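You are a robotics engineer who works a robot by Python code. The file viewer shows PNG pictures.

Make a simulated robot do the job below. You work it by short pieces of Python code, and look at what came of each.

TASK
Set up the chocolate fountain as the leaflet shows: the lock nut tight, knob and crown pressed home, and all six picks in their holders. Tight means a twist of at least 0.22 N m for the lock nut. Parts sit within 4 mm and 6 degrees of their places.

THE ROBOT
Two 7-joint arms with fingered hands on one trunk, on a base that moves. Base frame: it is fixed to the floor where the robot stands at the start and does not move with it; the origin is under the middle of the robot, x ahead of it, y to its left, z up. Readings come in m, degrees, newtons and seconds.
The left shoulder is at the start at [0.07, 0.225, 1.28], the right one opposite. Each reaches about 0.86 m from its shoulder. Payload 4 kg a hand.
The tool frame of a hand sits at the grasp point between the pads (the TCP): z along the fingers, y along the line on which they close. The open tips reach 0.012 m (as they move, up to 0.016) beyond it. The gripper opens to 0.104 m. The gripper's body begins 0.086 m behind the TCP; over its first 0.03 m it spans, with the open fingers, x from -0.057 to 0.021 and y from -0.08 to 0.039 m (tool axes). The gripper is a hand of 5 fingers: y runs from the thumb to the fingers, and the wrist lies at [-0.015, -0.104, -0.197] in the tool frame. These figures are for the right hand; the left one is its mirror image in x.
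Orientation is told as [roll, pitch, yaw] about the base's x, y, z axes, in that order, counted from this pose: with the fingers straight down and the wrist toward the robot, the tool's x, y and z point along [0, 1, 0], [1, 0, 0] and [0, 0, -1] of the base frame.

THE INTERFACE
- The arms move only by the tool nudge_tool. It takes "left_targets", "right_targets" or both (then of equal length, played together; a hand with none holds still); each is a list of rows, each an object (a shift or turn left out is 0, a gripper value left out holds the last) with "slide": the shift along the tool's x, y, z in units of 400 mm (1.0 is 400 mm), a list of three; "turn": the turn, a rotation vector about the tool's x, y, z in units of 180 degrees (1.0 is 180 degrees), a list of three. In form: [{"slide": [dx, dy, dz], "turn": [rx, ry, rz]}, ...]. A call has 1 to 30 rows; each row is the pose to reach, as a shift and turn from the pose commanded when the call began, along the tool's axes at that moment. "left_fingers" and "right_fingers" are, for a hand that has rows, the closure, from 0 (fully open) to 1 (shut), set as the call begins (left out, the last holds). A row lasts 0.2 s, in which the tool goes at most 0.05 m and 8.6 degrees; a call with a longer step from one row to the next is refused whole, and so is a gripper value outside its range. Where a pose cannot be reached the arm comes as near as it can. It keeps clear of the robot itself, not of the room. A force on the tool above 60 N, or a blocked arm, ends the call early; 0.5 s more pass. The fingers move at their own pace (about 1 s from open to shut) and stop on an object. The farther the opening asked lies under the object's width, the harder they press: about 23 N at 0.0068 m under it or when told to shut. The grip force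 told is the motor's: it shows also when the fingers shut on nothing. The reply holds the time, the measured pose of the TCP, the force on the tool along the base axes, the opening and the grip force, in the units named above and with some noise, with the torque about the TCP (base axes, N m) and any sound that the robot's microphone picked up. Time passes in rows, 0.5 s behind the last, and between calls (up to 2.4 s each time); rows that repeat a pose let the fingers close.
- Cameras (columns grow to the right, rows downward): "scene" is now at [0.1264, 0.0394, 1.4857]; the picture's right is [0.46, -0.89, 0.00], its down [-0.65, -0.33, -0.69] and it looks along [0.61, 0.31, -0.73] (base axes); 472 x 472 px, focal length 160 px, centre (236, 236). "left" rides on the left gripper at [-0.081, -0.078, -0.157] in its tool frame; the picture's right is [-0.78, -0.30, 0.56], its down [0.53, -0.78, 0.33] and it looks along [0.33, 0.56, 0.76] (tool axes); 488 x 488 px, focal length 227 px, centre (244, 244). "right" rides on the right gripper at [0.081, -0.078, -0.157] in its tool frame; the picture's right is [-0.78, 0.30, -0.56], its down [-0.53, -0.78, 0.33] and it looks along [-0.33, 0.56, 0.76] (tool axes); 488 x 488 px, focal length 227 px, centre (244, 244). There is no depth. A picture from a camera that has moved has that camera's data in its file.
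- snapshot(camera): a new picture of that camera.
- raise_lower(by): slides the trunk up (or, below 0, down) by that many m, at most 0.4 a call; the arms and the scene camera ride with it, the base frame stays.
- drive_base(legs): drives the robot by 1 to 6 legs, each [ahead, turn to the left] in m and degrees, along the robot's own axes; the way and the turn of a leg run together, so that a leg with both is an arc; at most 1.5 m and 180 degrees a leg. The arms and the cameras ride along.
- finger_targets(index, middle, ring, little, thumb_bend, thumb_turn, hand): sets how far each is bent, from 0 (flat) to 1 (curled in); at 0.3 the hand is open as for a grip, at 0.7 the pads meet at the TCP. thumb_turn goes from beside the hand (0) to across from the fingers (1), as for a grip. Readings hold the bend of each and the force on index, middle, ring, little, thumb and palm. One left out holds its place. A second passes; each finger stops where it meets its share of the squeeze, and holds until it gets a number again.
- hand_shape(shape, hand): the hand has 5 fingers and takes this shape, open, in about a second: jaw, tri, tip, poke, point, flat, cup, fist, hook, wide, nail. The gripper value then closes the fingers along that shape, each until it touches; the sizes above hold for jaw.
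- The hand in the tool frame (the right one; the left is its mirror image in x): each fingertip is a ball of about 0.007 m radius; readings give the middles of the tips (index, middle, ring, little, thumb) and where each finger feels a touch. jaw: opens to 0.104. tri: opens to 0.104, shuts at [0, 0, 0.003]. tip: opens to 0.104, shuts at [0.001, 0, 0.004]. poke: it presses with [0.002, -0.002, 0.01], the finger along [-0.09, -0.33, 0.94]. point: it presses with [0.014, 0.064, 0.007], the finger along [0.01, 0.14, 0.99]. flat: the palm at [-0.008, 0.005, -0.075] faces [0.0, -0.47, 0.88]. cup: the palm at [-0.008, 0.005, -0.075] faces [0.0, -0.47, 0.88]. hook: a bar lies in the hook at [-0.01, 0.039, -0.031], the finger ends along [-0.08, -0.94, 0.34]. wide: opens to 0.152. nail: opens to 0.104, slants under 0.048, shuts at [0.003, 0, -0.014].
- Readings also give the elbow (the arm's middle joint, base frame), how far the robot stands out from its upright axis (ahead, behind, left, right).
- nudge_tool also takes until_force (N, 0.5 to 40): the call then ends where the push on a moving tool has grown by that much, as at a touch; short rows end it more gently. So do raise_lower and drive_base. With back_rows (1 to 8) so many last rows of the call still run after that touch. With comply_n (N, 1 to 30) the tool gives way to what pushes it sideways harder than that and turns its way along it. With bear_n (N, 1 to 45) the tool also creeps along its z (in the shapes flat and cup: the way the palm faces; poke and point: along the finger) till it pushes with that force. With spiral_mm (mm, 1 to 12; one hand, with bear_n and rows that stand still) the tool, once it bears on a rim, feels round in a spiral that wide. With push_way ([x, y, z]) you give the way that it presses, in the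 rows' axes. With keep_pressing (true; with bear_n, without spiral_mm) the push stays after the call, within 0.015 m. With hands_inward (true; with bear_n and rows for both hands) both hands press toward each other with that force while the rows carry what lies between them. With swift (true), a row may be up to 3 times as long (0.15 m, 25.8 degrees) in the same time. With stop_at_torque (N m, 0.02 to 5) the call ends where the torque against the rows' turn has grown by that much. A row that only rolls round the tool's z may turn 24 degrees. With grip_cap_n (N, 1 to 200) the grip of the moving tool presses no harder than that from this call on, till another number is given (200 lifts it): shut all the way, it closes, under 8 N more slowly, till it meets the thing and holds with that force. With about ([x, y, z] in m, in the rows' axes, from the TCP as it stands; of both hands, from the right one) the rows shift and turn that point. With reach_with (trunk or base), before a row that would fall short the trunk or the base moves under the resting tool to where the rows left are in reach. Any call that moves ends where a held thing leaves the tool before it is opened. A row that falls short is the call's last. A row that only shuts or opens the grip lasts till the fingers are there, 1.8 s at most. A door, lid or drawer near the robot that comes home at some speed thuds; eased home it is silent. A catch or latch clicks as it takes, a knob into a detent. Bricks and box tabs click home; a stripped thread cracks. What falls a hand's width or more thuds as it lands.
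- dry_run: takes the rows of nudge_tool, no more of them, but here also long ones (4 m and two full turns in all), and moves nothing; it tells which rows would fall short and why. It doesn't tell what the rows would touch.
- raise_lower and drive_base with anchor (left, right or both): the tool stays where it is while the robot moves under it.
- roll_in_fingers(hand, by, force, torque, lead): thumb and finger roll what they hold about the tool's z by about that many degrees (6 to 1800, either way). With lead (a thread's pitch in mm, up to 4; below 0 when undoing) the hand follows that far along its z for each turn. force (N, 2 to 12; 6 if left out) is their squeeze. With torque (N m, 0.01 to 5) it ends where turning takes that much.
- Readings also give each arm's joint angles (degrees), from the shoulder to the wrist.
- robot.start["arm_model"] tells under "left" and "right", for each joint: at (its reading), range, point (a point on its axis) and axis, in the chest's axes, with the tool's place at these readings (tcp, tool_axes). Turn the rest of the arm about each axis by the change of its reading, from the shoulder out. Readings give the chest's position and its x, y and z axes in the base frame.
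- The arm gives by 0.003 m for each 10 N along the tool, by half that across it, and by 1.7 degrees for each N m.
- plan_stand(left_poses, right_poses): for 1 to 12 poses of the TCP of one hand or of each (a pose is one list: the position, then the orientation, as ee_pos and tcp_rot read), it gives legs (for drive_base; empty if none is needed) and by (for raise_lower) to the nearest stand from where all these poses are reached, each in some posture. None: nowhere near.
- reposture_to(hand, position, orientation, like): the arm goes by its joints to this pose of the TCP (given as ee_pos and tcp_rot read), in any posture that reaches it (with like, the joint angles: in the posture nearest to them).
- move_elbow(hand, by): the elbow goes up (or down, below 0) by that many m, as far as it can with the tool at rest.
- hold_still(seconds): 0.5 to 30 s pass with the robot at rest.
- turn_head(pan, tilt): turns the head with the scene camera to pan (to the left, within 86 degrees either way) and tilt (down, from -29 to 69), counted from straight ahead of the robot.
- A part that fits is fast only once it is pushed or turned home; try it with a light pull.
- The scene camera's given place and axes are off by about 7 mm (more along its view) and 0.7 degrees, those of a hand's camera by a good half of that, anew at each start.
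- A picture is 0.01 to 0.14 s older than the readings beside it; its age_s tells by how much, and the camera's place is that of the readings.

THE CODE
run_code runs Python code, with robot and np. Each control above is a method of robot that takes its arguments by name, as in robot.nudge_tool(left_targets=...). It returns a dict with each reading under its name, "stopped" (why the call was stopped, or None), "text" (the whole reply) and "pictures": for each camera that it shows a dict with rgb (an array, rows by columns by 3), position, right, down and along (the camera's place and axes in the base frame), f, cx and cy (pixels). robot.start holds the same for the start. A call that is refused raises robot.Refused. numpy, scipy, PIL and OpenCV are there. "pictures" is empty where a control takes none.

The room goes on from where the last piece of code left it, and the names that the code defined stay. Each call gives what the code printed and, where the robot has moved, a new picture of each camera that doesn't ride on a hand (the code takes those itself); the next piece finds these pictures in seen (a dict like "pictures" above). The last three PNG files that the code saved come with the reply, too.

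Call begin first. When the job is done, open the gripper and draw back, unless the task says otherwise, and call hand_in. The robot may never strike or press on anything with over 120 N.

Request:
begin()

```text
The code runs in /workdir/runs/start0.
time: 0.0
left_ee_pos: [0.3832, 0.422, 1.1317]
left_tcp_rot: [0.0, 0.1, -0.1]
left_wrist_force: [0.9, 0.3, 0.1]
left_ft_torque: [-0.02, -0.01, -0.01]
left_width: 0.1035
left_gripper_force: 0.1
left_shape: jaw
left_bend: [0.3, 0.3, 0.3, 0.3, 0.3, 0.97]
left_finger forces: [0.0, 0.0, 0.0, 0.0, 0.0, 0.0]
left_fingertips: [[-0.0061, 0.0588, 0.0023], [0.0115, 0.0593, 0.0035], [0.0282, 0.06, -0.0006], [0.0433, 0.0574, -0.0183], [0.0005, -0.0597, 0.002]]
left_joint angles: [-20.8, 64.9, 48.0, 131.2, 72.2, -89.5, 21.0]
left_elbow: [0.039, 0.5304, 1.1574]
right_ee_pos: [0.4363, 0.0635, 1.1433]
right_tcp_rot: [0.0, 0.0, -0.1]
right_wrist_force: [-0.4, 0.3, -0.3]
right_ft_torque: [0.0, 0.03, -0.01]
right_width: 0.1037
right_gripper_force: 0.0
right_shape: jaw
right_bend: [0.3, 0.3, 0.3, 0.3, 0.3, 0.97]
right_finger forces: [0.1, 0.0, 0.1, 0.1, 0.1, 0.0]
right_fingertips: [[0.0053, 0.0583, 0.0023], [-0.01, 0.0596, 0.0035], [-0.0278, 0.0587, -0.0002], [-0.0428, 0.0569, -0.0186], [-0.0002, -0.0595, 0.0015]]
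right_joint angles: [91.1, 7.9, -79.8, 113.9, 58.1, -107.1, 97.8]
right_elbow: [0.3993, -0.2492, 1.2916]
trunk travel left (down, up): [-0.775, 0.165]
robot x, y, heading: [0.0016, -0.0012, 0.2]
stands out: [0.512, 0.27, 0.603, 0.317]
chest position: [-0.0007, -0.0004, 1.2798]
chest axes: [[1.0, 0.0, -0.0002], [0.0, 1.0, -0.0002], [0.0002, 0.0002, 1.0]]
head pan, tilt: [27.1, 46.6]
at 0 s; pictures: scene
```

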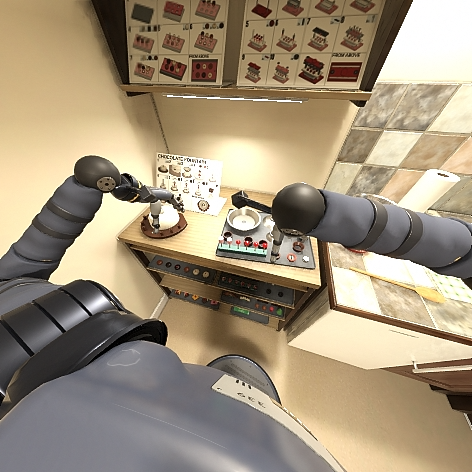

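```python
from PIL import Image
import cv2, os, json
print(os.getcwd())
print(robot.start.keys())
def save(img,name,scale=1):
    im=Image.fromarray(np.asarray(img).astype(np.uint8))
    if scale!=1: im=im.resize((int(im.width*scale),int(im.height*scale)),Image.LANCZOS)
    im.save(name)
r=robot.snapshot(camera='left'); L=r['pictures']['left']; save(L['rgb'],'l.png',2)
r=robot.snapshot(camera='right'); R=r['pictures']['right']; save(R['rgb'],'r.png',2)
S=robot.start['pictures']['scene']
save(S['rgb'][130:330,110:340],'s.png',4)
for p in (L,R,S): print({k:v for k,v in p.items() if k!='rgb'})
print(robot.start['arm_model'])
```

```text
/workdir/runs/start0
dict_keys(['stopped', 'text', 'time', 'left_ee_pos', 'left_tcp_rot', 'left_wrist_force', 'left_ft_torque', 'left_width', 'left_gripper_force', 'left_shape', 'left_bend', 'left_finger forces', 'left_fingertips', 'left_joint angles', 'left_elbow', 'right_ee_pos', 'right_tcp_rot', 'right_wrist_force', 'right_ft_torque', 'right_width', 'right_gripper_force', 'right_shape', 'right_bend', 'right_finger forces', 'right_fingertips', 'right_joint angles', 'right_elbow', 'trunk travel left (down, up)', 'robot x, y, heading', 'stands out', 'chest position', 'chest axes', 'head pan, tilt', 'pictures', 'arm_model'])
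{'position': array([0.3052, 0.34  , 1.2868]), 'right': array([-0.2971, -0.775 , -0.5577]), 'down': array([-0.7759,  0.5364, -0.3322]), 'along': array([ 0.5566,  0.334 , -0.7607]), 'f': 227.1, 'cx': 244.0, 'cy': 244.0, 'age_s': 0.035}
{'position': array([0.3564, 0.1443, 1.2995]), 'right': array([ 0.2969, -0.776 ,  0.5565]), 'down': array([-0.7768, -0.5352, -0.3318]), 'along': array([ 0.5554, -0.3338, -0.7617]), 'f': 227.1, 'cx': 244.0, 'cy': 244.0, 'age_s': 0.023}
{'position': array([0.1264, 0.0394, 1.4857]), 'right': array([ 4.562e-01, -8.899e-01,  1.000e-04]), 'down': array([-0.6468, -0.3317, -0.6867]), 'along': array([ 0.6111,  0.3132, -0.7269]), 'f': 159.8, 'cx': 236.0, 'cy': 236.0, 'age_s': 0.05}
{'left': {'at': [-20.78, 64.93, 47.96, 131.18, 72.15, -89.53, 21.01], 'range': [[-66.0, 170.0], [-23.0, 147.0], [-147.0, 147.0], [2.0, 144.0], [-164.0, 164.0], [-115.0, 115.0], [-172.0, 172.0]], 'point': [[0.0698, 0.1547, 0.0001], [0.0698, 0.2247, 0.0001], [0.0549, 0.3144, -0.0391], [0.0375, 0.53, -0.1227], [0.121, 0.5121, -0.0685], [0.2791, 0.4363, 0.0486], [0.3122, 0.4362, 0.0047]], 'axis': [[0.0, -1.0, -0.0002], [0.935, 0.0001, -0.3547], [0.1503, -0.9058, 0.396], [0.4792, -0.2836, -0.8306], [-0.7498, 0.3596, -0.5554], [-0.2874, -0.9331, -0.2161], [-0.602, 0.0005, 0.7985]], 'slides': [False, False, False, False, False, False, False], 'tcp': [0.3836, 0.4212, -0.1486], 'tool_axes': [[0.0012, 1.0, 0.0003], [1.0, -0.0012, 0.0003], [0.0003, 0.0003, -1.0]]}, 'right': {'at': [91.07, 7.88, -79.77, 113.9, 58.09, -107.1, 97.81], 'range': [[-66.0, 170.0], [-23.0, 147.0], [-147.0, 147.0], [2.0, 144.0], [-164.0, 164.0], [-115.0, 115.0], [-172.0, 172.0]], 'point': [[0.0698, -0.1553, 0.0], [0.0698, -0.2253, 0.0], [0.1679, -0.2388, 0.0019], [0.3993, -0.251, 0.0098], [0.3906, -0.1517, 0.0272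], [0.3314, 0.0479, 0.0603], [0.3645, 0.0479, 0.0164]], 'axis': [[0.0, -1.0, -0.0002], [0.0188, 0.0002, -0.9998], [0.9904, -0.1371, 0.0186], [-0.0429, -0.1761, 0.9834], [-0.2809, 0.9468, 0.1572], [0.7912, 0.1357, 0.5963], [0.6018, 0.0007, -0.7986]], 'slides': [False, False, False, False, False, False, False], 'tcp': [0.4358, 0.063, -0.1369], 'tool_axes': [[-0.0002, 1.0, 0.0007], [1.0, 0.0002, 0.0], [0.0, 0.0007, -1.0]]}}
at 0 s; pictures: l.png, r.png, s.png
```

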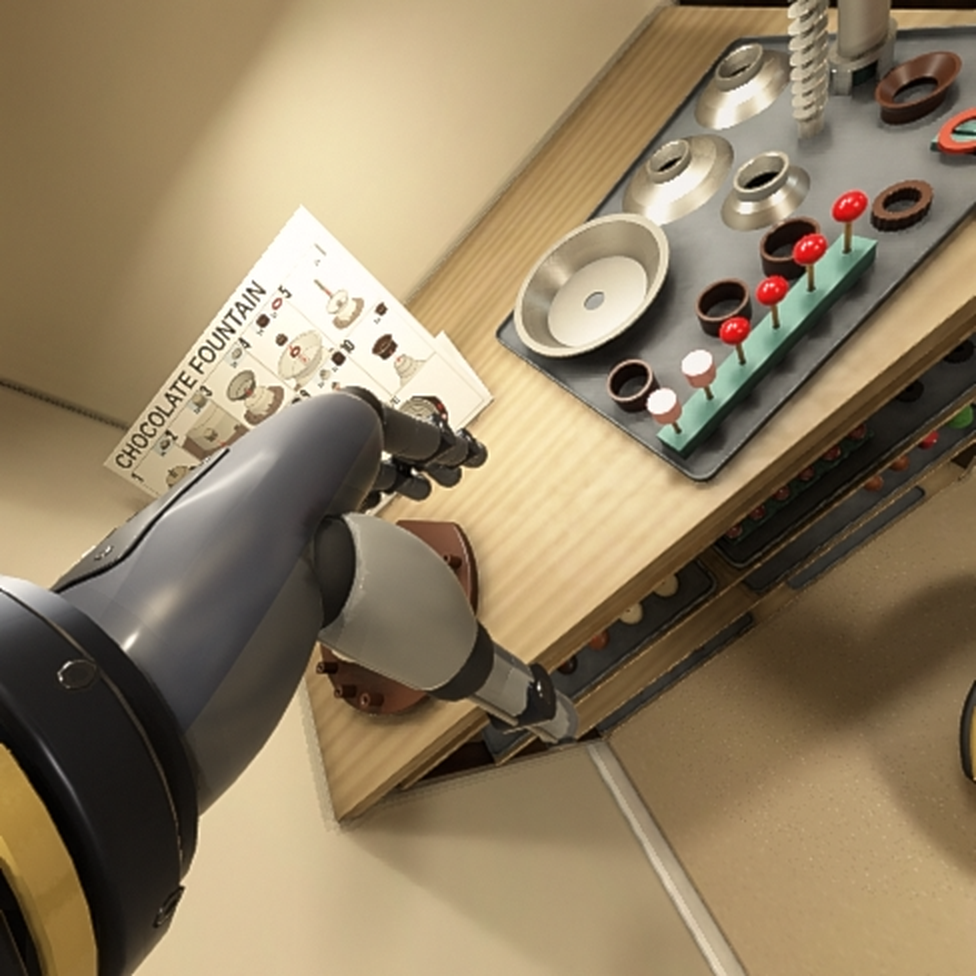

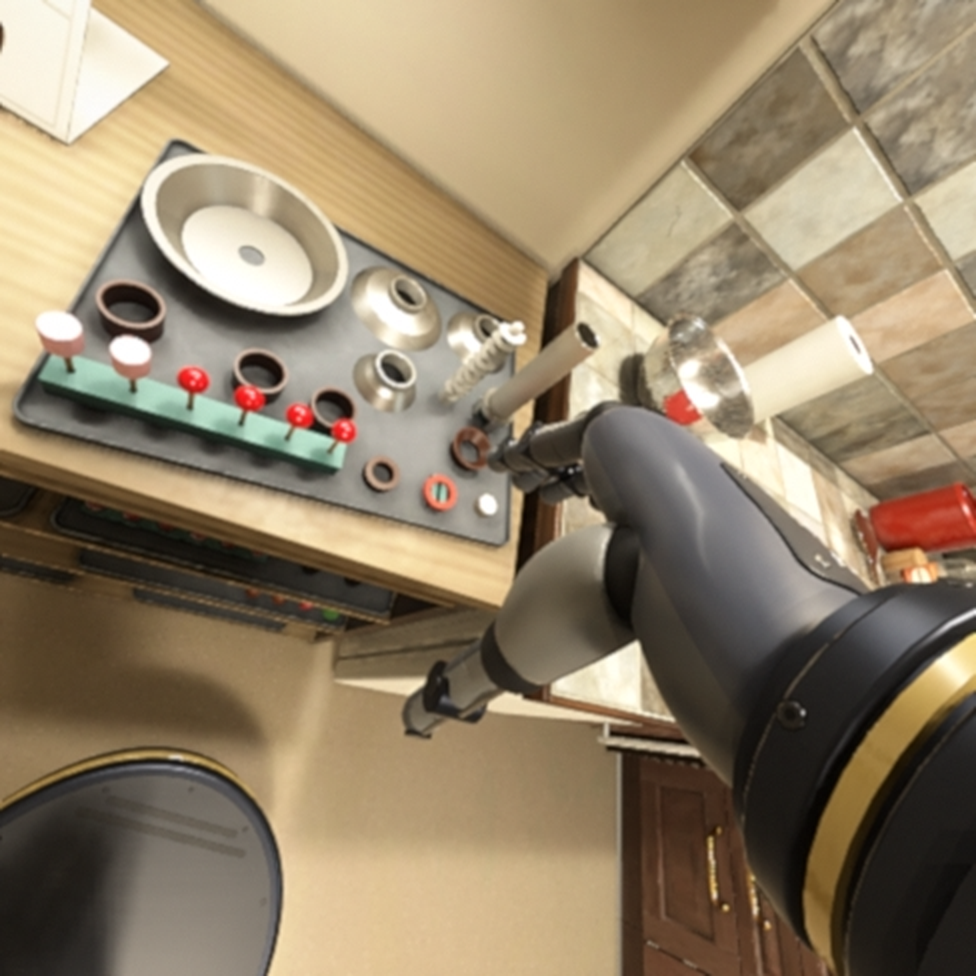

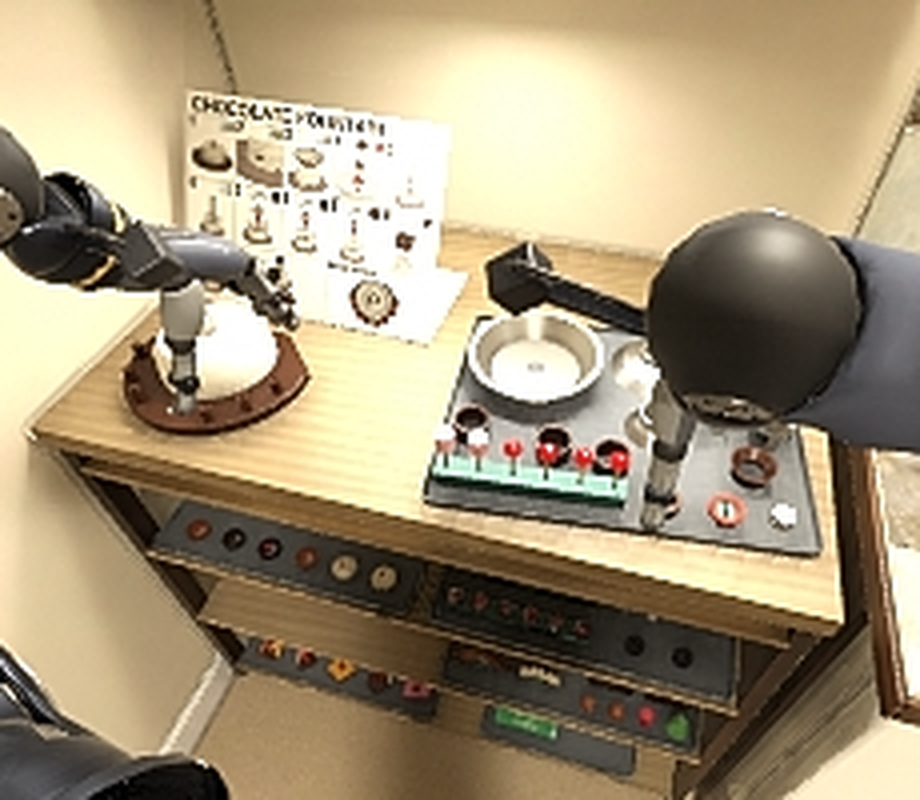

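```python
from scipy.spatial.transform import Rotation as Rot
np.set_printoptions(precision=4,suppress=True,linewidth=160)
R0=np.array([[0,1,0],[1,0,0],[0,0,-1.]]).T
def rpy2R(rpy): return Rot.from_euler('xyz',rpy,degrees=True).as_matrix()@R0
def R2rpy(R): return Rot.from_matrix(R@R0.T).as_euler('xyz',degrees=True)
def ray(P,u,v):
    d=P['along']+P['right']*(u-P['cx'])/P['f']+P['down']*(v-P['cy'])/P['f']
    return np.array(P['position']),d/np.linalg.norm(d)
def proj(P,X):
    X=np.asarray(X,float)-P['position']
    z=X@P['along']
    return np.stack([P['cx']+P['f']*(X@P['right'])/z,P['cy']+P['f']*(X@P['down'])/z],-1)
def onz(P,u,v,z):
    o,d=ray(P,u,v); return o+d*(z-o[2])/d[2]
def tri(*obs):
    A=np.zeros((3,3));b=np.zeros(3);rs=[]
    for P,u,v in obs:
        o,d=ray(P,u,v);M=np.eye(3)-np.outer(d,d);A+=M;b+=M@o;rs.append((o,M))
    X=np.linalg.solve(A,b)
    return X,[round(float(np.linalg.norm(M@(X-o))),4) for o,M in rs]
def sS(x,y): return (S,110+x/4,130+y/4)
print('bowl hole',tri((L,595/2,300/2),(R,252/2,255/2),sS(537,367)))
print('tray corner NL',tri((L,705/2,482/2),(R,15/2,415/2),sS(424,502)))
print('tray corner FL',tri((L,497/2,335/2),(R,175/2,140/2)))
print('leaflet BR',tri((L,493/2,402/2),(R,70/2,142/2),sS(428,342)))
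print('leaflet TR',tri((L,302/2,206/2),sS(452,125)))
print('leaflet TL',tri((L,104/2,465/2),sS(188,90)))
print('table NL',tri((L,338/2,822/2),sS(28,432)))
print('table NR',tri((R,503/2,608/2),sS(840,622)))
print('pick1',tri((L,664/2,405/2),(R,60/2,330/2)))
print('pick6',tri((L,850/2,207/2),(R,344/2,430/2)))
```

```text
bowl hole (array([0.7301, 0.3024, 0.8945]), [0.0034, 0.0046, 0.008])
tray corner NL (array([0.4739, 0.3226, 0.8886]), [0.003, 0.0009, 0.0022])
tray corner FL (array([0.7858, 0.4216, 0.8957]), [0.0005, 0.0005])
leaflet BR (array([0.7175, 0.4698, 0.8819]), [0.0068, 0.0032, 0.0097])
leaflet TR (array([0.8768, 0.4998, 1.1322]), [0.0067, 0.0067])
leaflet TL (array([0.871 , 0.9875, 1.1061]), [0.0038, 0.0038])
table NL (array([0.347 , 0.8463, 0.8699]), [0.0042, 0.0042])
table NR (array([ 0.5541, -0.128 ,  0.8576]), [0.007, 0.007])
pick1 (array([0.5175, 0.3166, 0.9536]), [0.0002, 0.0002])
pick6 (array([0.5701, 0.1367, 0.9567]), [0.0007, 0.0007])
at 0 s; pictures: none, as the robot has not moved
```

```python
import pickle
ST={'r':robot.start}
def upd(r):
    if 'left_ee_pos' in r: ST['r']=r
    return r
def pose(h):
    r=ST['r']; return np.array(r[h+'_ee_pos']),rpy2R(r[h+'_tcp_rot'])
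def brief(h=None,r=None):
    r=r or ST['r']
    for hh in ([h] if h else ['left','right']):
        print(hh,'t',r['time'],'p',r[hh+'_ee_pos'],'rot',r[hh+'_tcp_rot'],'F',r[hh+'_wrist_force'],'T',r[hh+'_ft_torque'],'w',r[hh+'_width'],'g',r[hh+'_gripper_force'],'ff',r[hh+'_finger forces'],'stop',r['stopped'])
pics={}
def snap(cam,name=None,scale=2,show=True):
    r=robot.snapshot(camera=cam); upd(r); P=r['pictures'][cam]
    if name:
        pics[name]=P
        if show: save(P['rgb'],name+'.png',scale)
    return P
for i,(pan,tilt) in enumerate([(70,30),(20,25),(-40,35)]):
    upd(robot.turn_head(pan=pan,tilt=tilt)); snap('scene','h%d'%i)
print(ST['r']['text'])
```

```text
time: 4.8
left_ee_pos: [0.3832, 0.422, 1.1317]
left_tcp_rot: [0.0, 0.1, -0.1]
left_wrist_force: [-0.6, 0.0, 0.5]
left_ft_torque: [-0.01, -0.01, -0.04]
left_width: 0.1035
left_gripper_force: 0.0
left_shape: jaw
left_bend: [0.3, 0.3, 0.3, 0.3, 0.3, 0.97]
left_finger forces: [0.1, 0.0, 0.0, 0.0, 0.0, 0.0]
left_fingertips: [[-0.0061, 0.0588, 0.0023], [0.0115, 0.0593, 0.0035], [0.0282, 0.06, -0.0006], [0.0433, 0.0574, -0.0183], [0.0005, -0.0597, 0.002]]
left_joint angles: [-20.8, 64.9, 48.0, 131.2, 72.2, -89.5, 21.0]
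left_elbow: [0.039, 0.5304, 1.1574]
right_ee_pos: [0.4363, 0.0635, 1.1433]
right_tcp_rot: [0.0, 0.0, -0.1]
right_wrist_force: [-0.5, 0.2, 0.7]
right_ft_torque: [0.01, -0.02, 0.02]
right_width: 0.1037
right_gripper_force: 0.0
right_shape: jaw
right_bend: [0.3, 0.3, 0.3, 0.3, 0.3, 0.97]
right_finger forces: [0.1, 0.0, 0.1, 0.1, 0.1, 0.0]
right_fingertips: [[0.0053, 0.0583, 0.0023], [-0.01, 0.0596, 0.0035], [-0.0278, 0.0587, -0.0002], [-0.0428, 0.0569, -0.0186], [-0.0002, -0.0595, 0.0015]]
right_joint angles: [91.1, 7.9, -79.8, 113.9, 58.1, -107.1, 97.8]
right_elbow: [0.3993, -0.2492, 1.2916]
trunk travel left (down, up): [-0.775, 0.165]
robot x, y, heading: [0.0016, -0.0012, 0.2]
stands out: [0.512, 0.27, 0.603, 0.317]
chest position: [-0.0007, -0.0004, 1.2798]
chest axes: [[1.0, 0.0, -0.0001], [0.0, 1.0, -0.0002], [0.0001, 0.0002, 1.0]]
head pan, tilt: [-40.0, 35.1]
at 5 s; pictures: scene, h0.png, h1.png, h2.png
```

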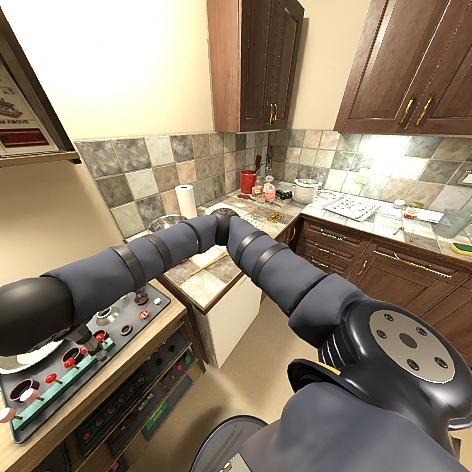

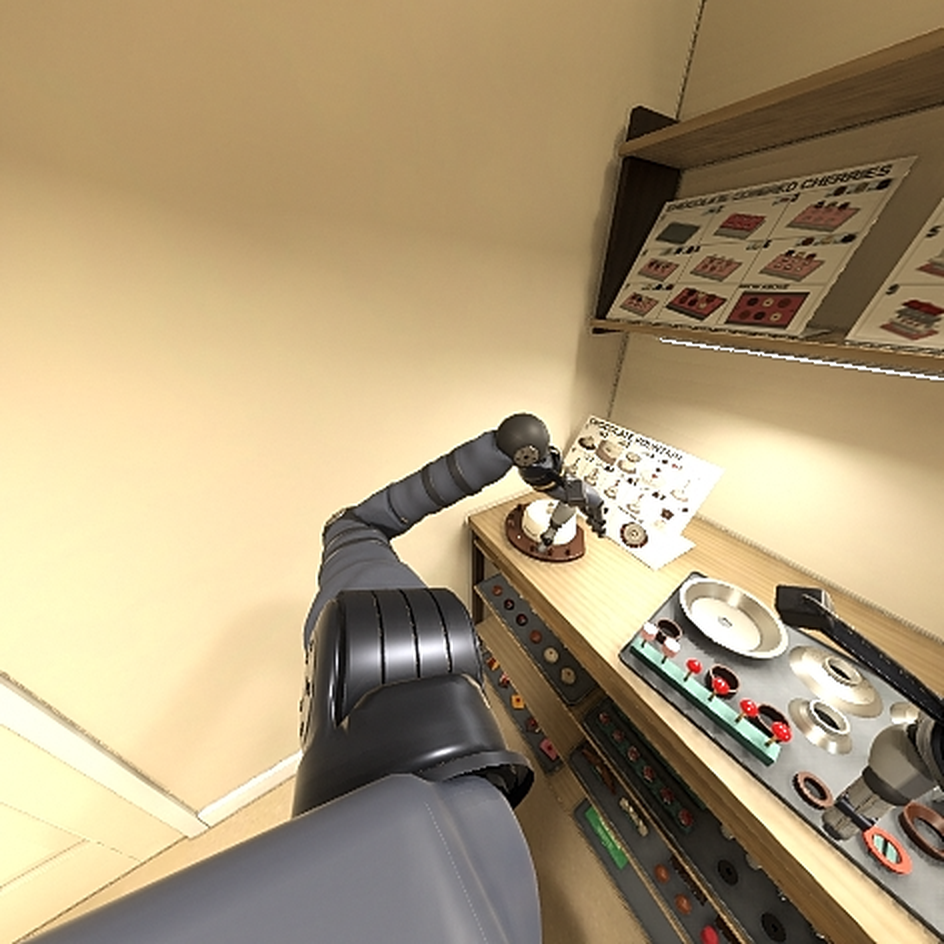

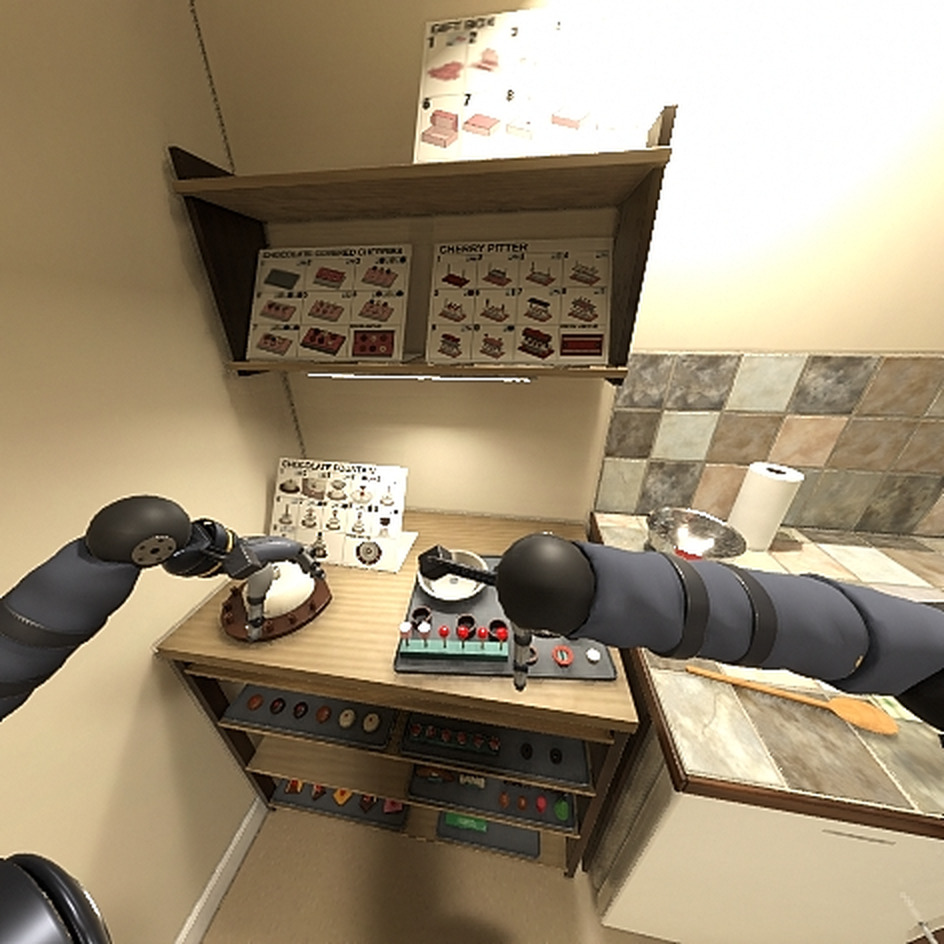

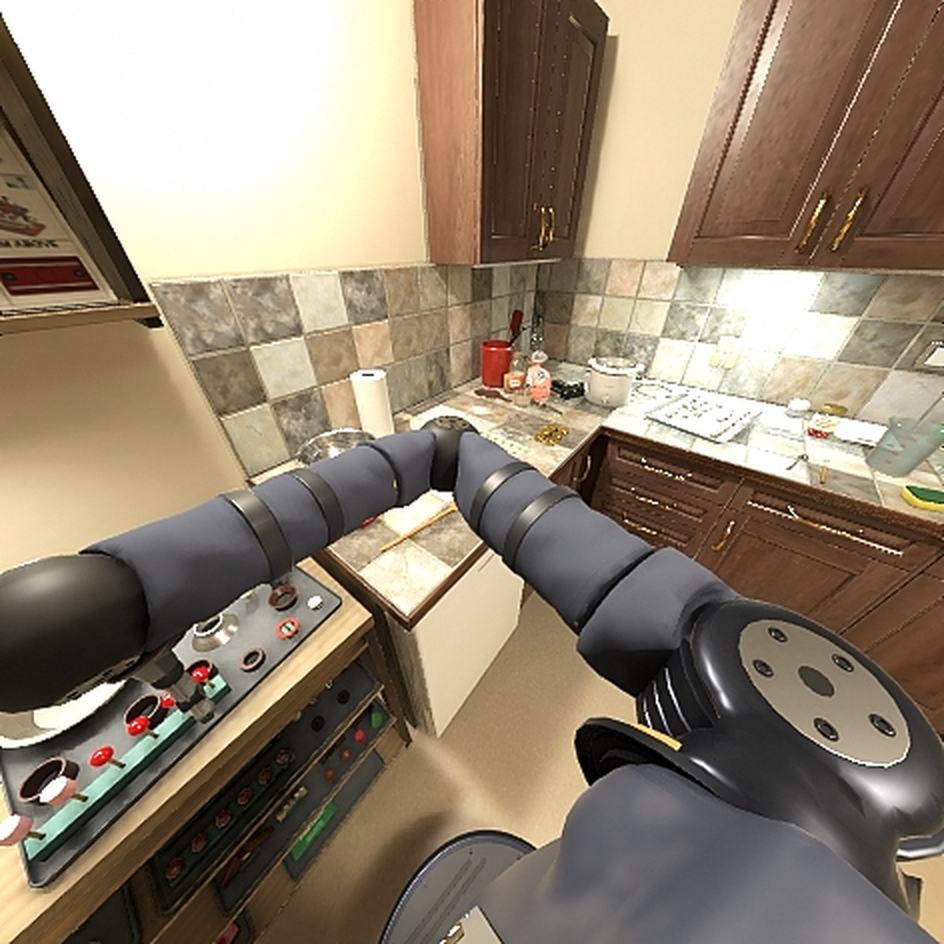

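```python
def mkrows(p0,Ra,wps,step=0.04,ang=7.5):
    rows=[];pc,Rc=p0,Ra
    for (p,R) in wps:
        p=np.array(p,float)
        rv=Rot.from_matrix(Rc.T@R).as_rotvec()
        n=max(1,int(np.ceil(max(np.linalg.norm(p-pc)/step,np.degrees(np.linalg.norm(rv))/ang)-1e-9)))
        for i in range(1,n+1):
            pi=pc+(p-pc)*i/n; Ri=Rc@Rot.from_rotvec(rv*i/n).as_matrix()
            rows.append({'slide':(Ra.T@(pi-p0)/0.4).tolist(),'turn':(Rot.from_matrix(Ra.T@Ri).as_rotvec()/np.pi).tolist()})
        pc,Rc=p,R
    return rows
def dry(h,wps,step=0.1,ang=20):
    p0,Ra=pose(h)
    r=robot.dry_run(**{h+'_targets':mkrows(p0,Ra,wps,step,ang)})
    print(r['text']); return r
def move(h,p=None,R=None,step=0.04,ang=7.5,f=None,hold=0,q=False,**kw):
    p0,Ra=pose(h)
    p=p0 if p is None else np.array(p,float); R=Ra if R is None else R
    while True:
        p0,Ra=pose(h)
        rows=mkrows(p0,Ra,[(p,R)],step,ang)
        last=len(rows)+hold<=30
        rows=rows+[rows[-1]]*hold if last else rows[:min(30,len(rows)-1)]
        a={h+'_targets':rows}; a.update(kw)
        if f is not None: a[h+'_fingers']=f
        r=upd(robot.nudge_tool(**a))
        if last or r['stopped']: break
    if not q: brief(h)
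    return r
CAM={'left':(np.array([-0.081,-0.078,-0.157]),),'right':(np.array([0.081,-0.078,-0.157]),)}
for h,P in (('left',L),('right',R)):
    p,Rr=np.array(robot.start[h+'_ee_pos']),rpy2R(robot.start[h+'_tcp_rot'])
    CAM[h]=(Rr.T@(P['position']-p),Rr.T@np.stack([P['right'],P['down'],P['along']],1))
    print(CAM[h])
L0,R0p,S0=L,R,S
TY=16.3
U=np.array([np.cos(np.radians(TY)),np.sin(np.radians(TY)),0]);V=np.array([-U[1],U[0],0]);Z=np.array([0,0,1.])
def uv(X): X=np.asarray(X); return np.stack([X@U,X@V,X@Z],-1)
def xy(u,v,z): return u*U+v*V+z*Z
H1=pics['h1'];H0=pics['h0']
for n,o in dict(TL=[(L,104/2,465/2),(H1,280/2,457/2),(H0,590/2,416/2)],TR=[(L,302/2,206/2),(H1,408/2,466/2),(H0,725/2,470/2)],BR=[(L,493/2,402/2),(R,70/2,142/2),(H1,398/2,572/2),(H0,657/2,569/2)],tNL=[(L,338/2,822/2),(H1,155/2,649/2),(H0,467/2,516/2)],tNR=[(R,503/2,608/2),(H1,638/2,722/2)]).items():
    X,e=tri(*o);print(n,X,uv(X),e)
print(uv(onz(H1,275/2,610/2,0.9)))
```

```text
(array([-0.0821, -0.0781, -0.155 ]), array([[-0.7755,  0.535 ,  0.335 ],
       [-0.2948, -0.7763,  0.5573],
       [ 0.5582,  0.3336,  0.7597]]))
(array([ 0.0807, -0.08  , -0.1562]), array([[-0.7755, -0.5366, -0.3328],
       [ 0.2983, -0.7759,  0.556 ],
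       [-0.5565,  0.3318,  0.7617]]))
TL [0.8626 0.9801 1.1082] [1.103  0.6986 1.1082] [0.0049, 0.0036, 0.0016]
TR [0.8882 0.5061 1.1299] [0.9946 0.2365 1.1299] [0.0093, 0.0072, 0.0064]
BR [0.7222 0.4719 0.8806] [0.8256 0.2502 0.8806] [0.0092, 0.0057, 0.0074, 0.0106]
tNL [0.3495 0.8585 0.8665] [0.5764 0.7259 0.8665] [0.0093, 0.0028, 0.0113]
tNR [ 0.5608 -0.1349  0.8473] [ 0.5004 -0.2869  0.8473] [0.0089, 0.0089]
[0.6675 0.496  0.9   ]
at 5 s; pictures: none, as the robot has not moved
```

```python
for P,a,b in [(H0,205,832),(H0,298,775),(H1,195,940),(H1,270,812),(H1,572,876),(H1,603,925),(L,738,975),(L,600,745)]:
    print(uv(onz(P,a/2,b/2,0)))
print('shelf',uv(tri((H0,592/2,325/2),(H1,228/2,368/2))[0]))
for P,a,b in [(H1,155,649),(H1,638,722),(L,338,822),(R,503,608),(R,0,465),(L,975,275),(R,550,275)]:
    print(uv(onz(P,a/2,b/2,0.885)))
print(robot.plan_stand(left_poses=[[0.55,0.70,1.12,0,0,0]])['text'])
dry('left',[([0.50,0.66,1.13],rpy2R([0,-10,0]))])
```

```text
[-0.4016  0.8199  0.    ]
[-0.1319  0.7933  0.    ]
[0.3475 0.7597 0.    ]
[0.6016 0.7154 0.    ]
[ 0.5249 -0.2877  0.    ]
[ 0.4419 -0.3548  0.    ]
[0.1301 0.7706 0.    ]
[0.5872 0.7335 0.    ]
shelf [0.8733 0.5976 1.4277]
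[0.5647 0.7018 0.885 ]
[ 0.4879 -0.2783  0.885 ]
[0.5631 0.6916 0.885 ]
[ 0.4848 -0.2517  0.885 ]
[0.5099 0.1707 0.885 ]
[ 0.5112 -0.0557  0.885 ]
[ 1.0617 -0.3139  0.885 ]
legs: [[0.0, 45.0], [0.1061, 0.0], [0.0, -45.0]]
by: 0.0
every row is in reach
left fingertips at the last pose, as now bent (base frame): [[0.558, 0.654, 1.137], [0.559, 0.671, 1.136], [0.559, 0.688, 1.14], [0.553, 0.703, 1.158], [0.443, 0.659, 1.117]]
at 5 s; pictures: scene
```

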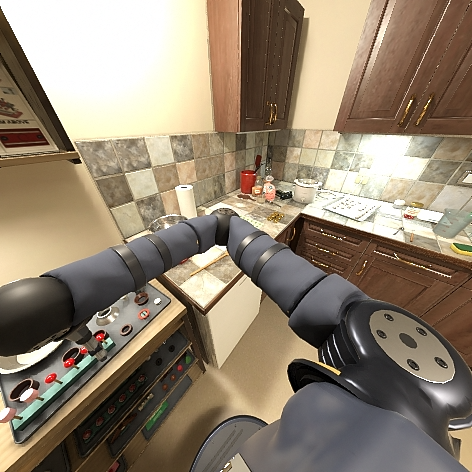

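```python
TY=11.5
U=np.array([np.cos(np.radians(TY)),np.sin(np.radians(TY)),0]);V=np.array([-U[1],U[0],0])
upd(robot.turn_head(pan=35,tilt=42))
move('left',[0.52,0.66,1.14],rpy2R([0,-10,0]))
print(uv(ST['r']['left_elbow']),ST['r']['left_joint angles'])
P=snap('left','a1')
```

```text
left t 9.1 p [0.5225, 0.6581, 1.1378] rot [-0.1, -10.2, -0.2] F [-0.3, 0.2, 0.0] T [0.0, -0.03, -0.02] w 0.1039 g 0.1 ff [0.0, 0.1, 0.0, 0.0, 0.0, 0.0] stop None
[0.2094 0.5225 1.3041] [-20.0, 94.2, 20.5, 69.5, 112.5, -47.8, -26.1]
at 9 s; pictures: scene, a1.png
```

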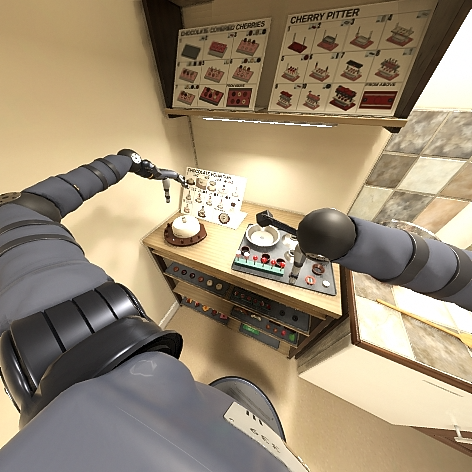

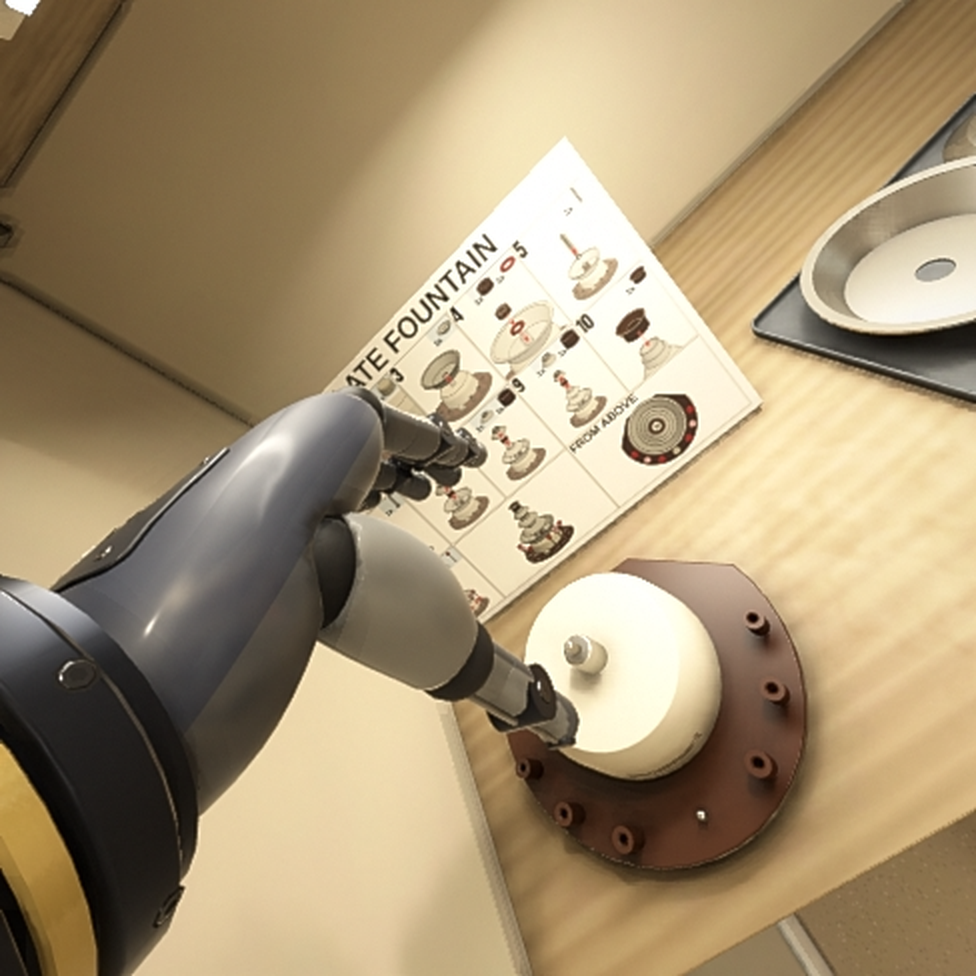

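```python
move('right',[0.42,-0.18,1.20],rpy2R([0,0,0]))
move('left',[0.42,0.25,1.20],rpy2R([0,0,0]))
r=ST['r']
for k in ['left_elbow','right_elbow','left_joint angles','right_joint angles','stands out','chest position']: print(k,r[k])
P=snap('left','a2');P=snap('right','a3')
```

```text
right t 11.7 p [0.4218, -0.1813, 1.199] rot [0.0, 0.1, -0.1] F [1.0, -0.6, -0.5] T [-0.02, 0.0, -0.04] w 0.1041 g 0.1 ff [0.0, 0.1, 0.1, 0.0, 0.0, 0.0] stop None
left t 15.1 p [0.4193, 0.2492, 1.2022] rot [0.1, -0.2, 0.3] F [-0.2, 0.4, -0.6] T [-0.04, -0.01, -0.01] w 0.1039 g 0.1 ff [0.0, 0.0, 0.1, 0.0, 0.0, 0.1] stop None
left_elbow [0.1319, 0.5137, 1.4269]
right_elbow [0.254, -0.4929, 1.3295]
left_joint angles [-17.0, 116.8, 36.9, 136.6, 86.0, -65.3, 67.1]
right_joint angles [103.5, 57.6, -77.0, 136.5, 76.4, -94.1, 77.0]
stands out [0.498, 0.27, 0.591, 0.561]
chest position [0.0003, 0.0018, 1.2801]
at 15 s; pictures: scene, a2.png, a3.png
```

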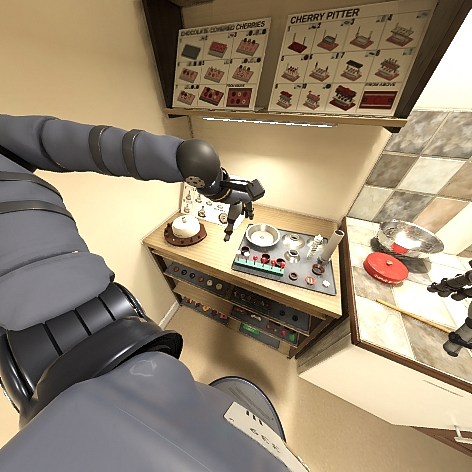

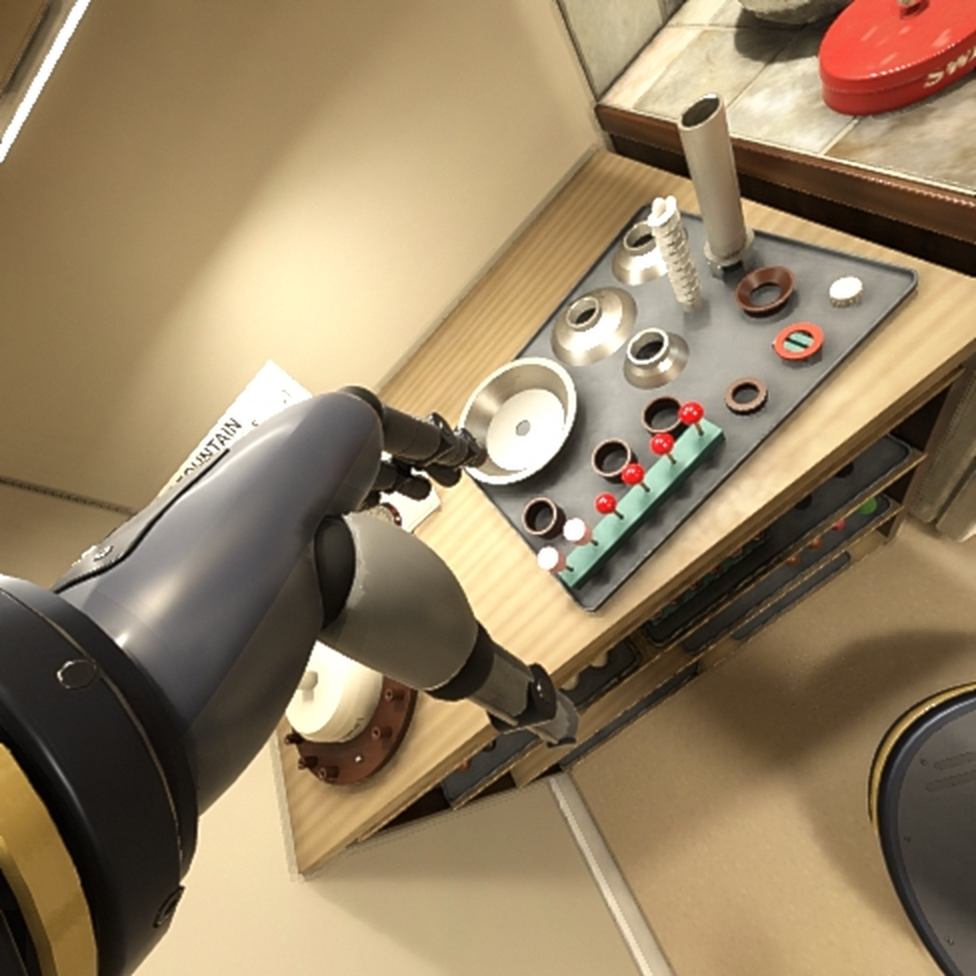

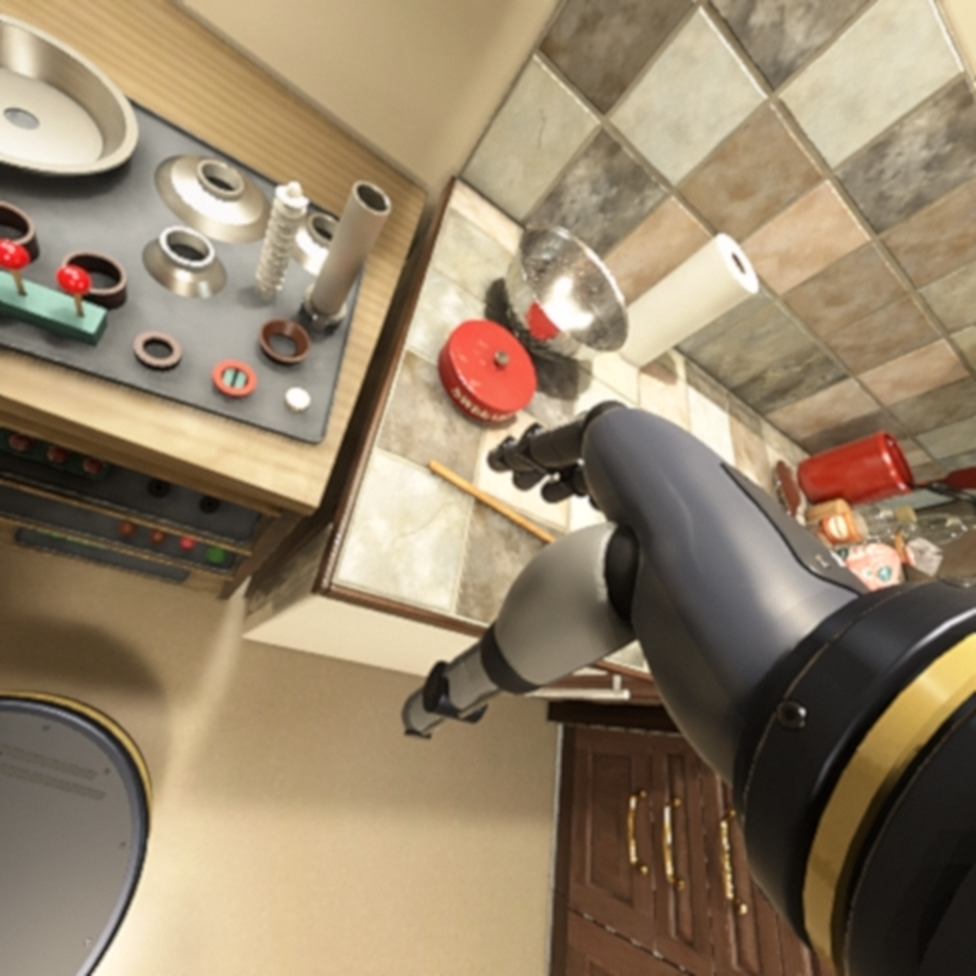

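```python
A1,A2,A3=pics['a1'],pics['a2'],pics['a3']
for P,a,b in [(H0,205,832),(H0,298,775),(H1,195,940),(H1,270,812),(H1,572,876),(H1,603,925),(L,738,975),(L,600,745),(A2,645,975),(A2,552,785),(A3,245,637),(A3,225,598)]:
    print(uv(onz(P,a/2,b/2,0)))
def T2(*o):
    X,e=tri(*[(P,a/2,b/2) for P,a,b in o]); print(X,uv(X),e); return X
T2((A2,702,110),(A3,371,198),(R,586,336))
T2((A2,663,203),(A3,293,190),(R,515,328))
T2((A2,523,427),(A3,21,118),(R,252,255),(L,595,300),(A1,935,269))
T2((A2,303,680),(A1,576,645))
T2((A2,360,759),(A1,701,816))
T2((A2,298,875),(L,338,822))
T2((A2,975,280),(A3,318,505))
T2((A2,270,360),(A1,565,137),(L,302,206))
T2((A2,441,500),(A1,764,407),(L,493,402))
print('base edge',[uv(onz(P,a/2,b/2,z)) for P,a,b,z in [(A3,148,810,0.2),(A3,148,810,0.3)]])
```

```text
[-0.4688  0.7834  0.    ]
[-0.1979  0.7795  0.    ]
[0.2827 0.7861 0.    ]
[0.5397 0.7632 0.    ]
[ 0.5472 -0.2428  0.    ]
[ 0.4701 -0.3166  0.    ]
[0.0652 0.7788 0.    ]
[0.5237 0.7801 0.    ]
[0.1154 0.8224 0.    ]
[ 0.5238  0.8184 -0.    ]
[ 0.4546 -0.304   0.    ]
[ 0.5349 -0.2256  0.    ]
[ 0.7605 -0.0107  1.0605] [ 0.7431 -0.1621  1.0605] [0.0094, 0.002, 0.0084]
[0.74   0.0491 1.0264] [ 0.7349 -0.0994  1.0264] [0.0098, 0.0023, 0.0094]
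[0.7427 0.3042 0.8782] [0.7884 0.15   0.8782] [0.0071, 0.0032, 0.0059, 0.0024, 0.0031]
[0.5584 0.7094 0.9449] [0.6886 0.5838 0.9449] [0.0033, 0.0033]
[0.4447 0.6886 0.8813] [0.5731 0.5861 0.8813] [0.001, 0.001]
[0.3503 0.8563 0.8573] [0.514  0.7693 0.8573] [0.0013, 0.0013]
[ 0.5646 -0.1285  0.8742] [ 0.5276 -0.2385  0.8742] [0.0175, 0.0175]
[0.8775 0.4963 1.1266] [0.9588 0.3114 1.1266] [0.0004, 0.0006, 0.0009]
[0.7337 0.4727 0.8583] [0.8133 0.317  0.8583] [0.0061, 0.0041, 0.0041]
base edge [array([ 0.1197, -0.2348,  0.2   ]), array([ 0.1367, -0.2289,  0.3   ])]
at 15 s; pictures: none, as the robot has not moved
```

```python
def base(): return np.array(ST['r']['robot x, y, heading'])
def status():
    r=ST['r']; b=base()
    print('base uv',uv([b[0],b[1],0])[:2],'head',b[2],'chest z',r['chest position'][2],'stop',r['stopped'])
    for h in ('left','right'):
        print(' ',h,'uv',uv(r[h+'_ee_pos']),'rot',r[h+'_tcp_rot'],'elbow',uv(r[h+'_elbow']),'q',r[h+'_joint angles'])
r=upd(robot.drive_base(legs=[[0,46.5],[0.208,0],[0,-35.2]]))
status(); print(r['text'][:300])
```

```text
base uv [0.1695 0.1152] head 10.8 chest z 1.2801 stop None
  left uv [0.5908 0.3621 1.203 ] rot [0.2, 0.3, 11.1] elbow [0.3061 0.6285 1.4283] q [-17.1, 117.1, 36.9, 136.3, 86.5, -65.3, 66.9]
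  right uv [ 0.5878 -0.0686  1.1994] rot [-0.2, 0.1, 10.7] elbow [ 0.4183 -0.3807  1.3292] q [103.4, 57.5, -76.8, 136.4, 76.5, -94.2, 76.9]
time: 20.7
left_ee_pos: [0.5068, 0.4726, 1.203]
left_tcp_rot: [0.2, 0.3, 11.1]
left_wrist_force: [0.4, -1.1, -0.9]
left_ft_torque: [-0.01, 0.0, 0.0]
left_width: 0.1039
left_gripper_force: 0.1
left_shape: jaw
left_bend: [0.3, 0.3, 0.3, 0.3, 0.3, 0.97]
left_finger forces: [0.0, 0.0, 0.0, 0.0, 0.0, 0.1
at 21 s; pictures: scene
```

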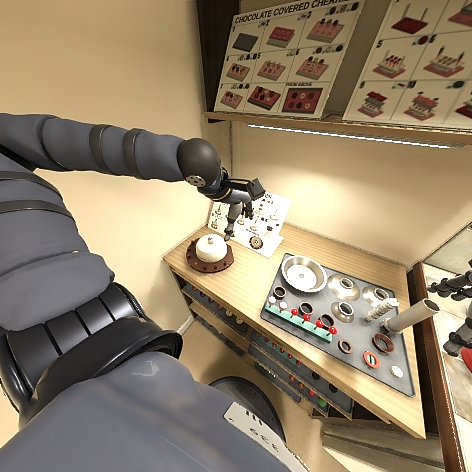

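```python
move('left',[0.62,0.66,1.10],rpy2R([0,-12,26]),f=0.9)
status()
P=snap('left','a4')
```

```text
left t 22.6 p [0.6204, 0.6605, 1.1014] rot [0.1, -12.0, 25.8] F [0.5, -0.4, 0.8] T [0.01, 0.0, 0.0] w 0.0121 g 0.1 ff [0.0, 0.0, 0.0, 0.0, 0.0, 0.0] stop None
base uv [0.1695 0.1152] head 10.8 chest z 1.2785 stop None
  left uv [0.7396 0.5236 1.1014] rot [0.1, -12.0, 25.8] elbow [0.3373 0.6428 1.3694] q [-38.0, 111.2, 25.8, 112.3, 50.1, -45.5, 75.4]
  right uv [ 0.5878 -0.069   1.1994] rot [-0.1, 0.1, 10.8] elbow [ 0.4183 -0.3807  1.3292] q [103.4, 57.5, -76.8, 136.4, 76.5, -94.2, 76.9]
at 23 s; pictures: scene, a4.png
```

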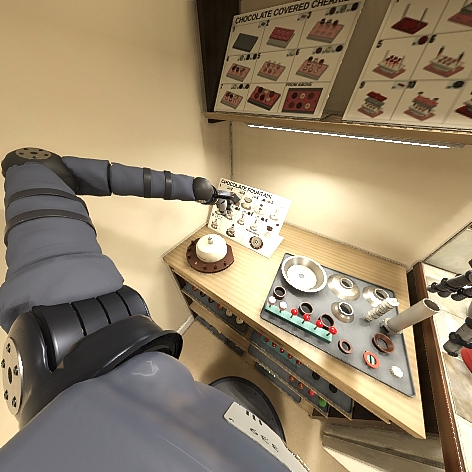

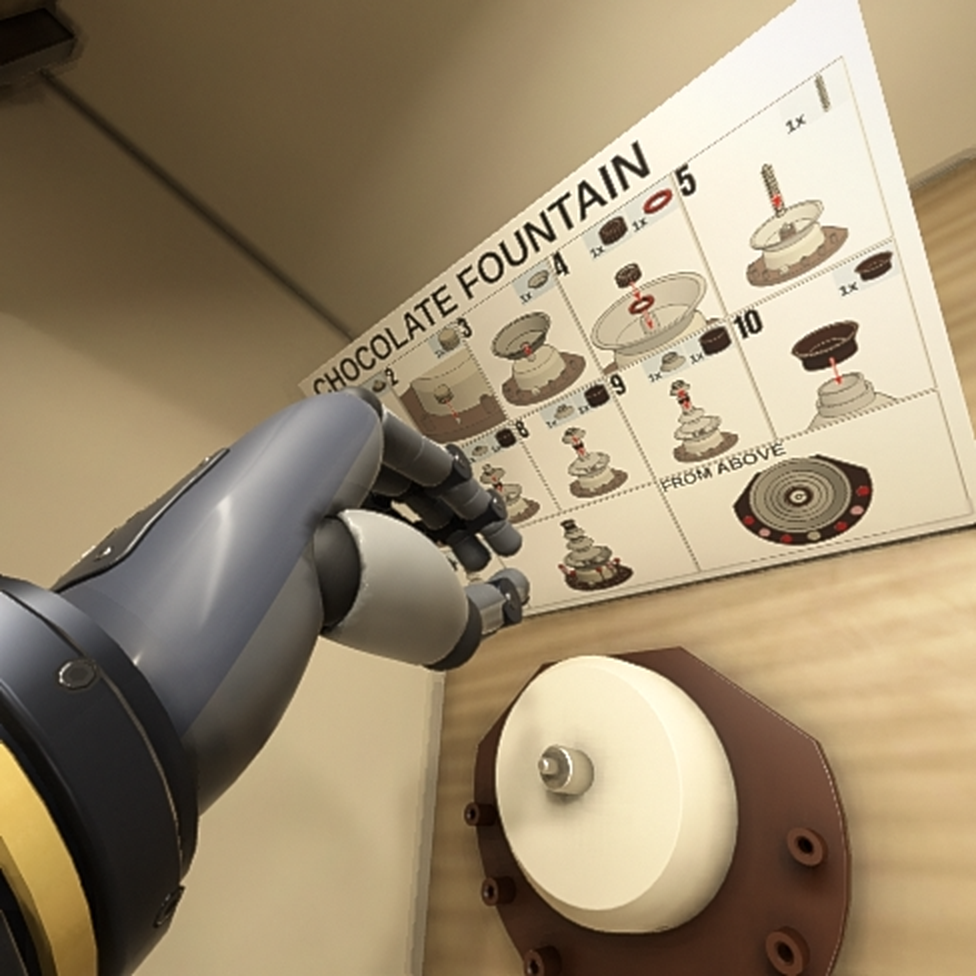

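```python
A4=pics['a4']
pts=np.array([T2((A4,a,b),(A1,c,d)) for a,b,c,d in [(686,183,521,251),(748,324,585,323),(799,495,657,426),(465,327,398,376),(617,386,517,388),(560,265,457,316),(570,526,516,507),(823,93,576,194)]])
c=pts.mean(0);n=np.linalg.svd(pts-c)[2][2];n*=np.sign(n[2]);print(c,n,(pts-c)@n)
e1=np.cross(Z,n);e1/=np.linalg.norm(e1);e2=np.cross(n,e1);print(e1,e2)
LF=(c,n,e1,e2)
def rect(P,c,e1,e2,xr,yr,res):
    xs=np.arange(xr[0],xr[1],res);ys=np.arange(yr[1],yr[0],-res)
    X=c+xs[None,:,None]*e1+ys[:,None,None]*e2
    q=proj(P,X).astype(np.float32)
    return cv2.remap(np.ascontiguousarray(P['rgb']),q[...,0]-0.5,q[...,1]-0.5,cv2.INTER_LANCZOS4)
save(rect(A4,c,e1,e2,(-0.32,0.2),(-0.2,0.15),0.0004),'lf.png')
```

```text
[0.8534 0.5769 1.0892] [0.9513 0.3951 1.0892] [0.0008, 0.0008]
[0.8075 0.566  1.0137] [0.9041 0.3937 1.0137] [0.0004, 0.0004]
[0.7479 0.5643 0.9   ] [0.8453 0.4039 0.9   ] [0.0004, 0.0004]
[0.826  0.7396 1.0894] [0.9568 0.5601 1.0894] [0.0016, 0.0016]
[0.8001 0.6544 1.0066] [0.9146 0.4817 1.0066] [0.0002, 0.0002]
[0.8397 0.6582 1.0893] [0.9541 0.4776 1.0893] [0.0012, 0.0012]
[0.7326 0.7286 0.9312] [0.8631 0.568  0.9312] [0.0004, 0.0004]
[0.8701 0.5105 1.0871] [0.9544 0.3268 1.0871] [0.0001, 0.0001]
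[0.8097 0.6248 1.0258] [-0.8507 -0.1577  0.5015] [ 0.0021  0.005  -0.001  -0.0001 -0.0062  0.001   0.0018 -0.0026]
[ 0.1823 -0.9832  0.    ] [0.493  0.0914 0.8652]
at 23 s; pictures: lf.png
```

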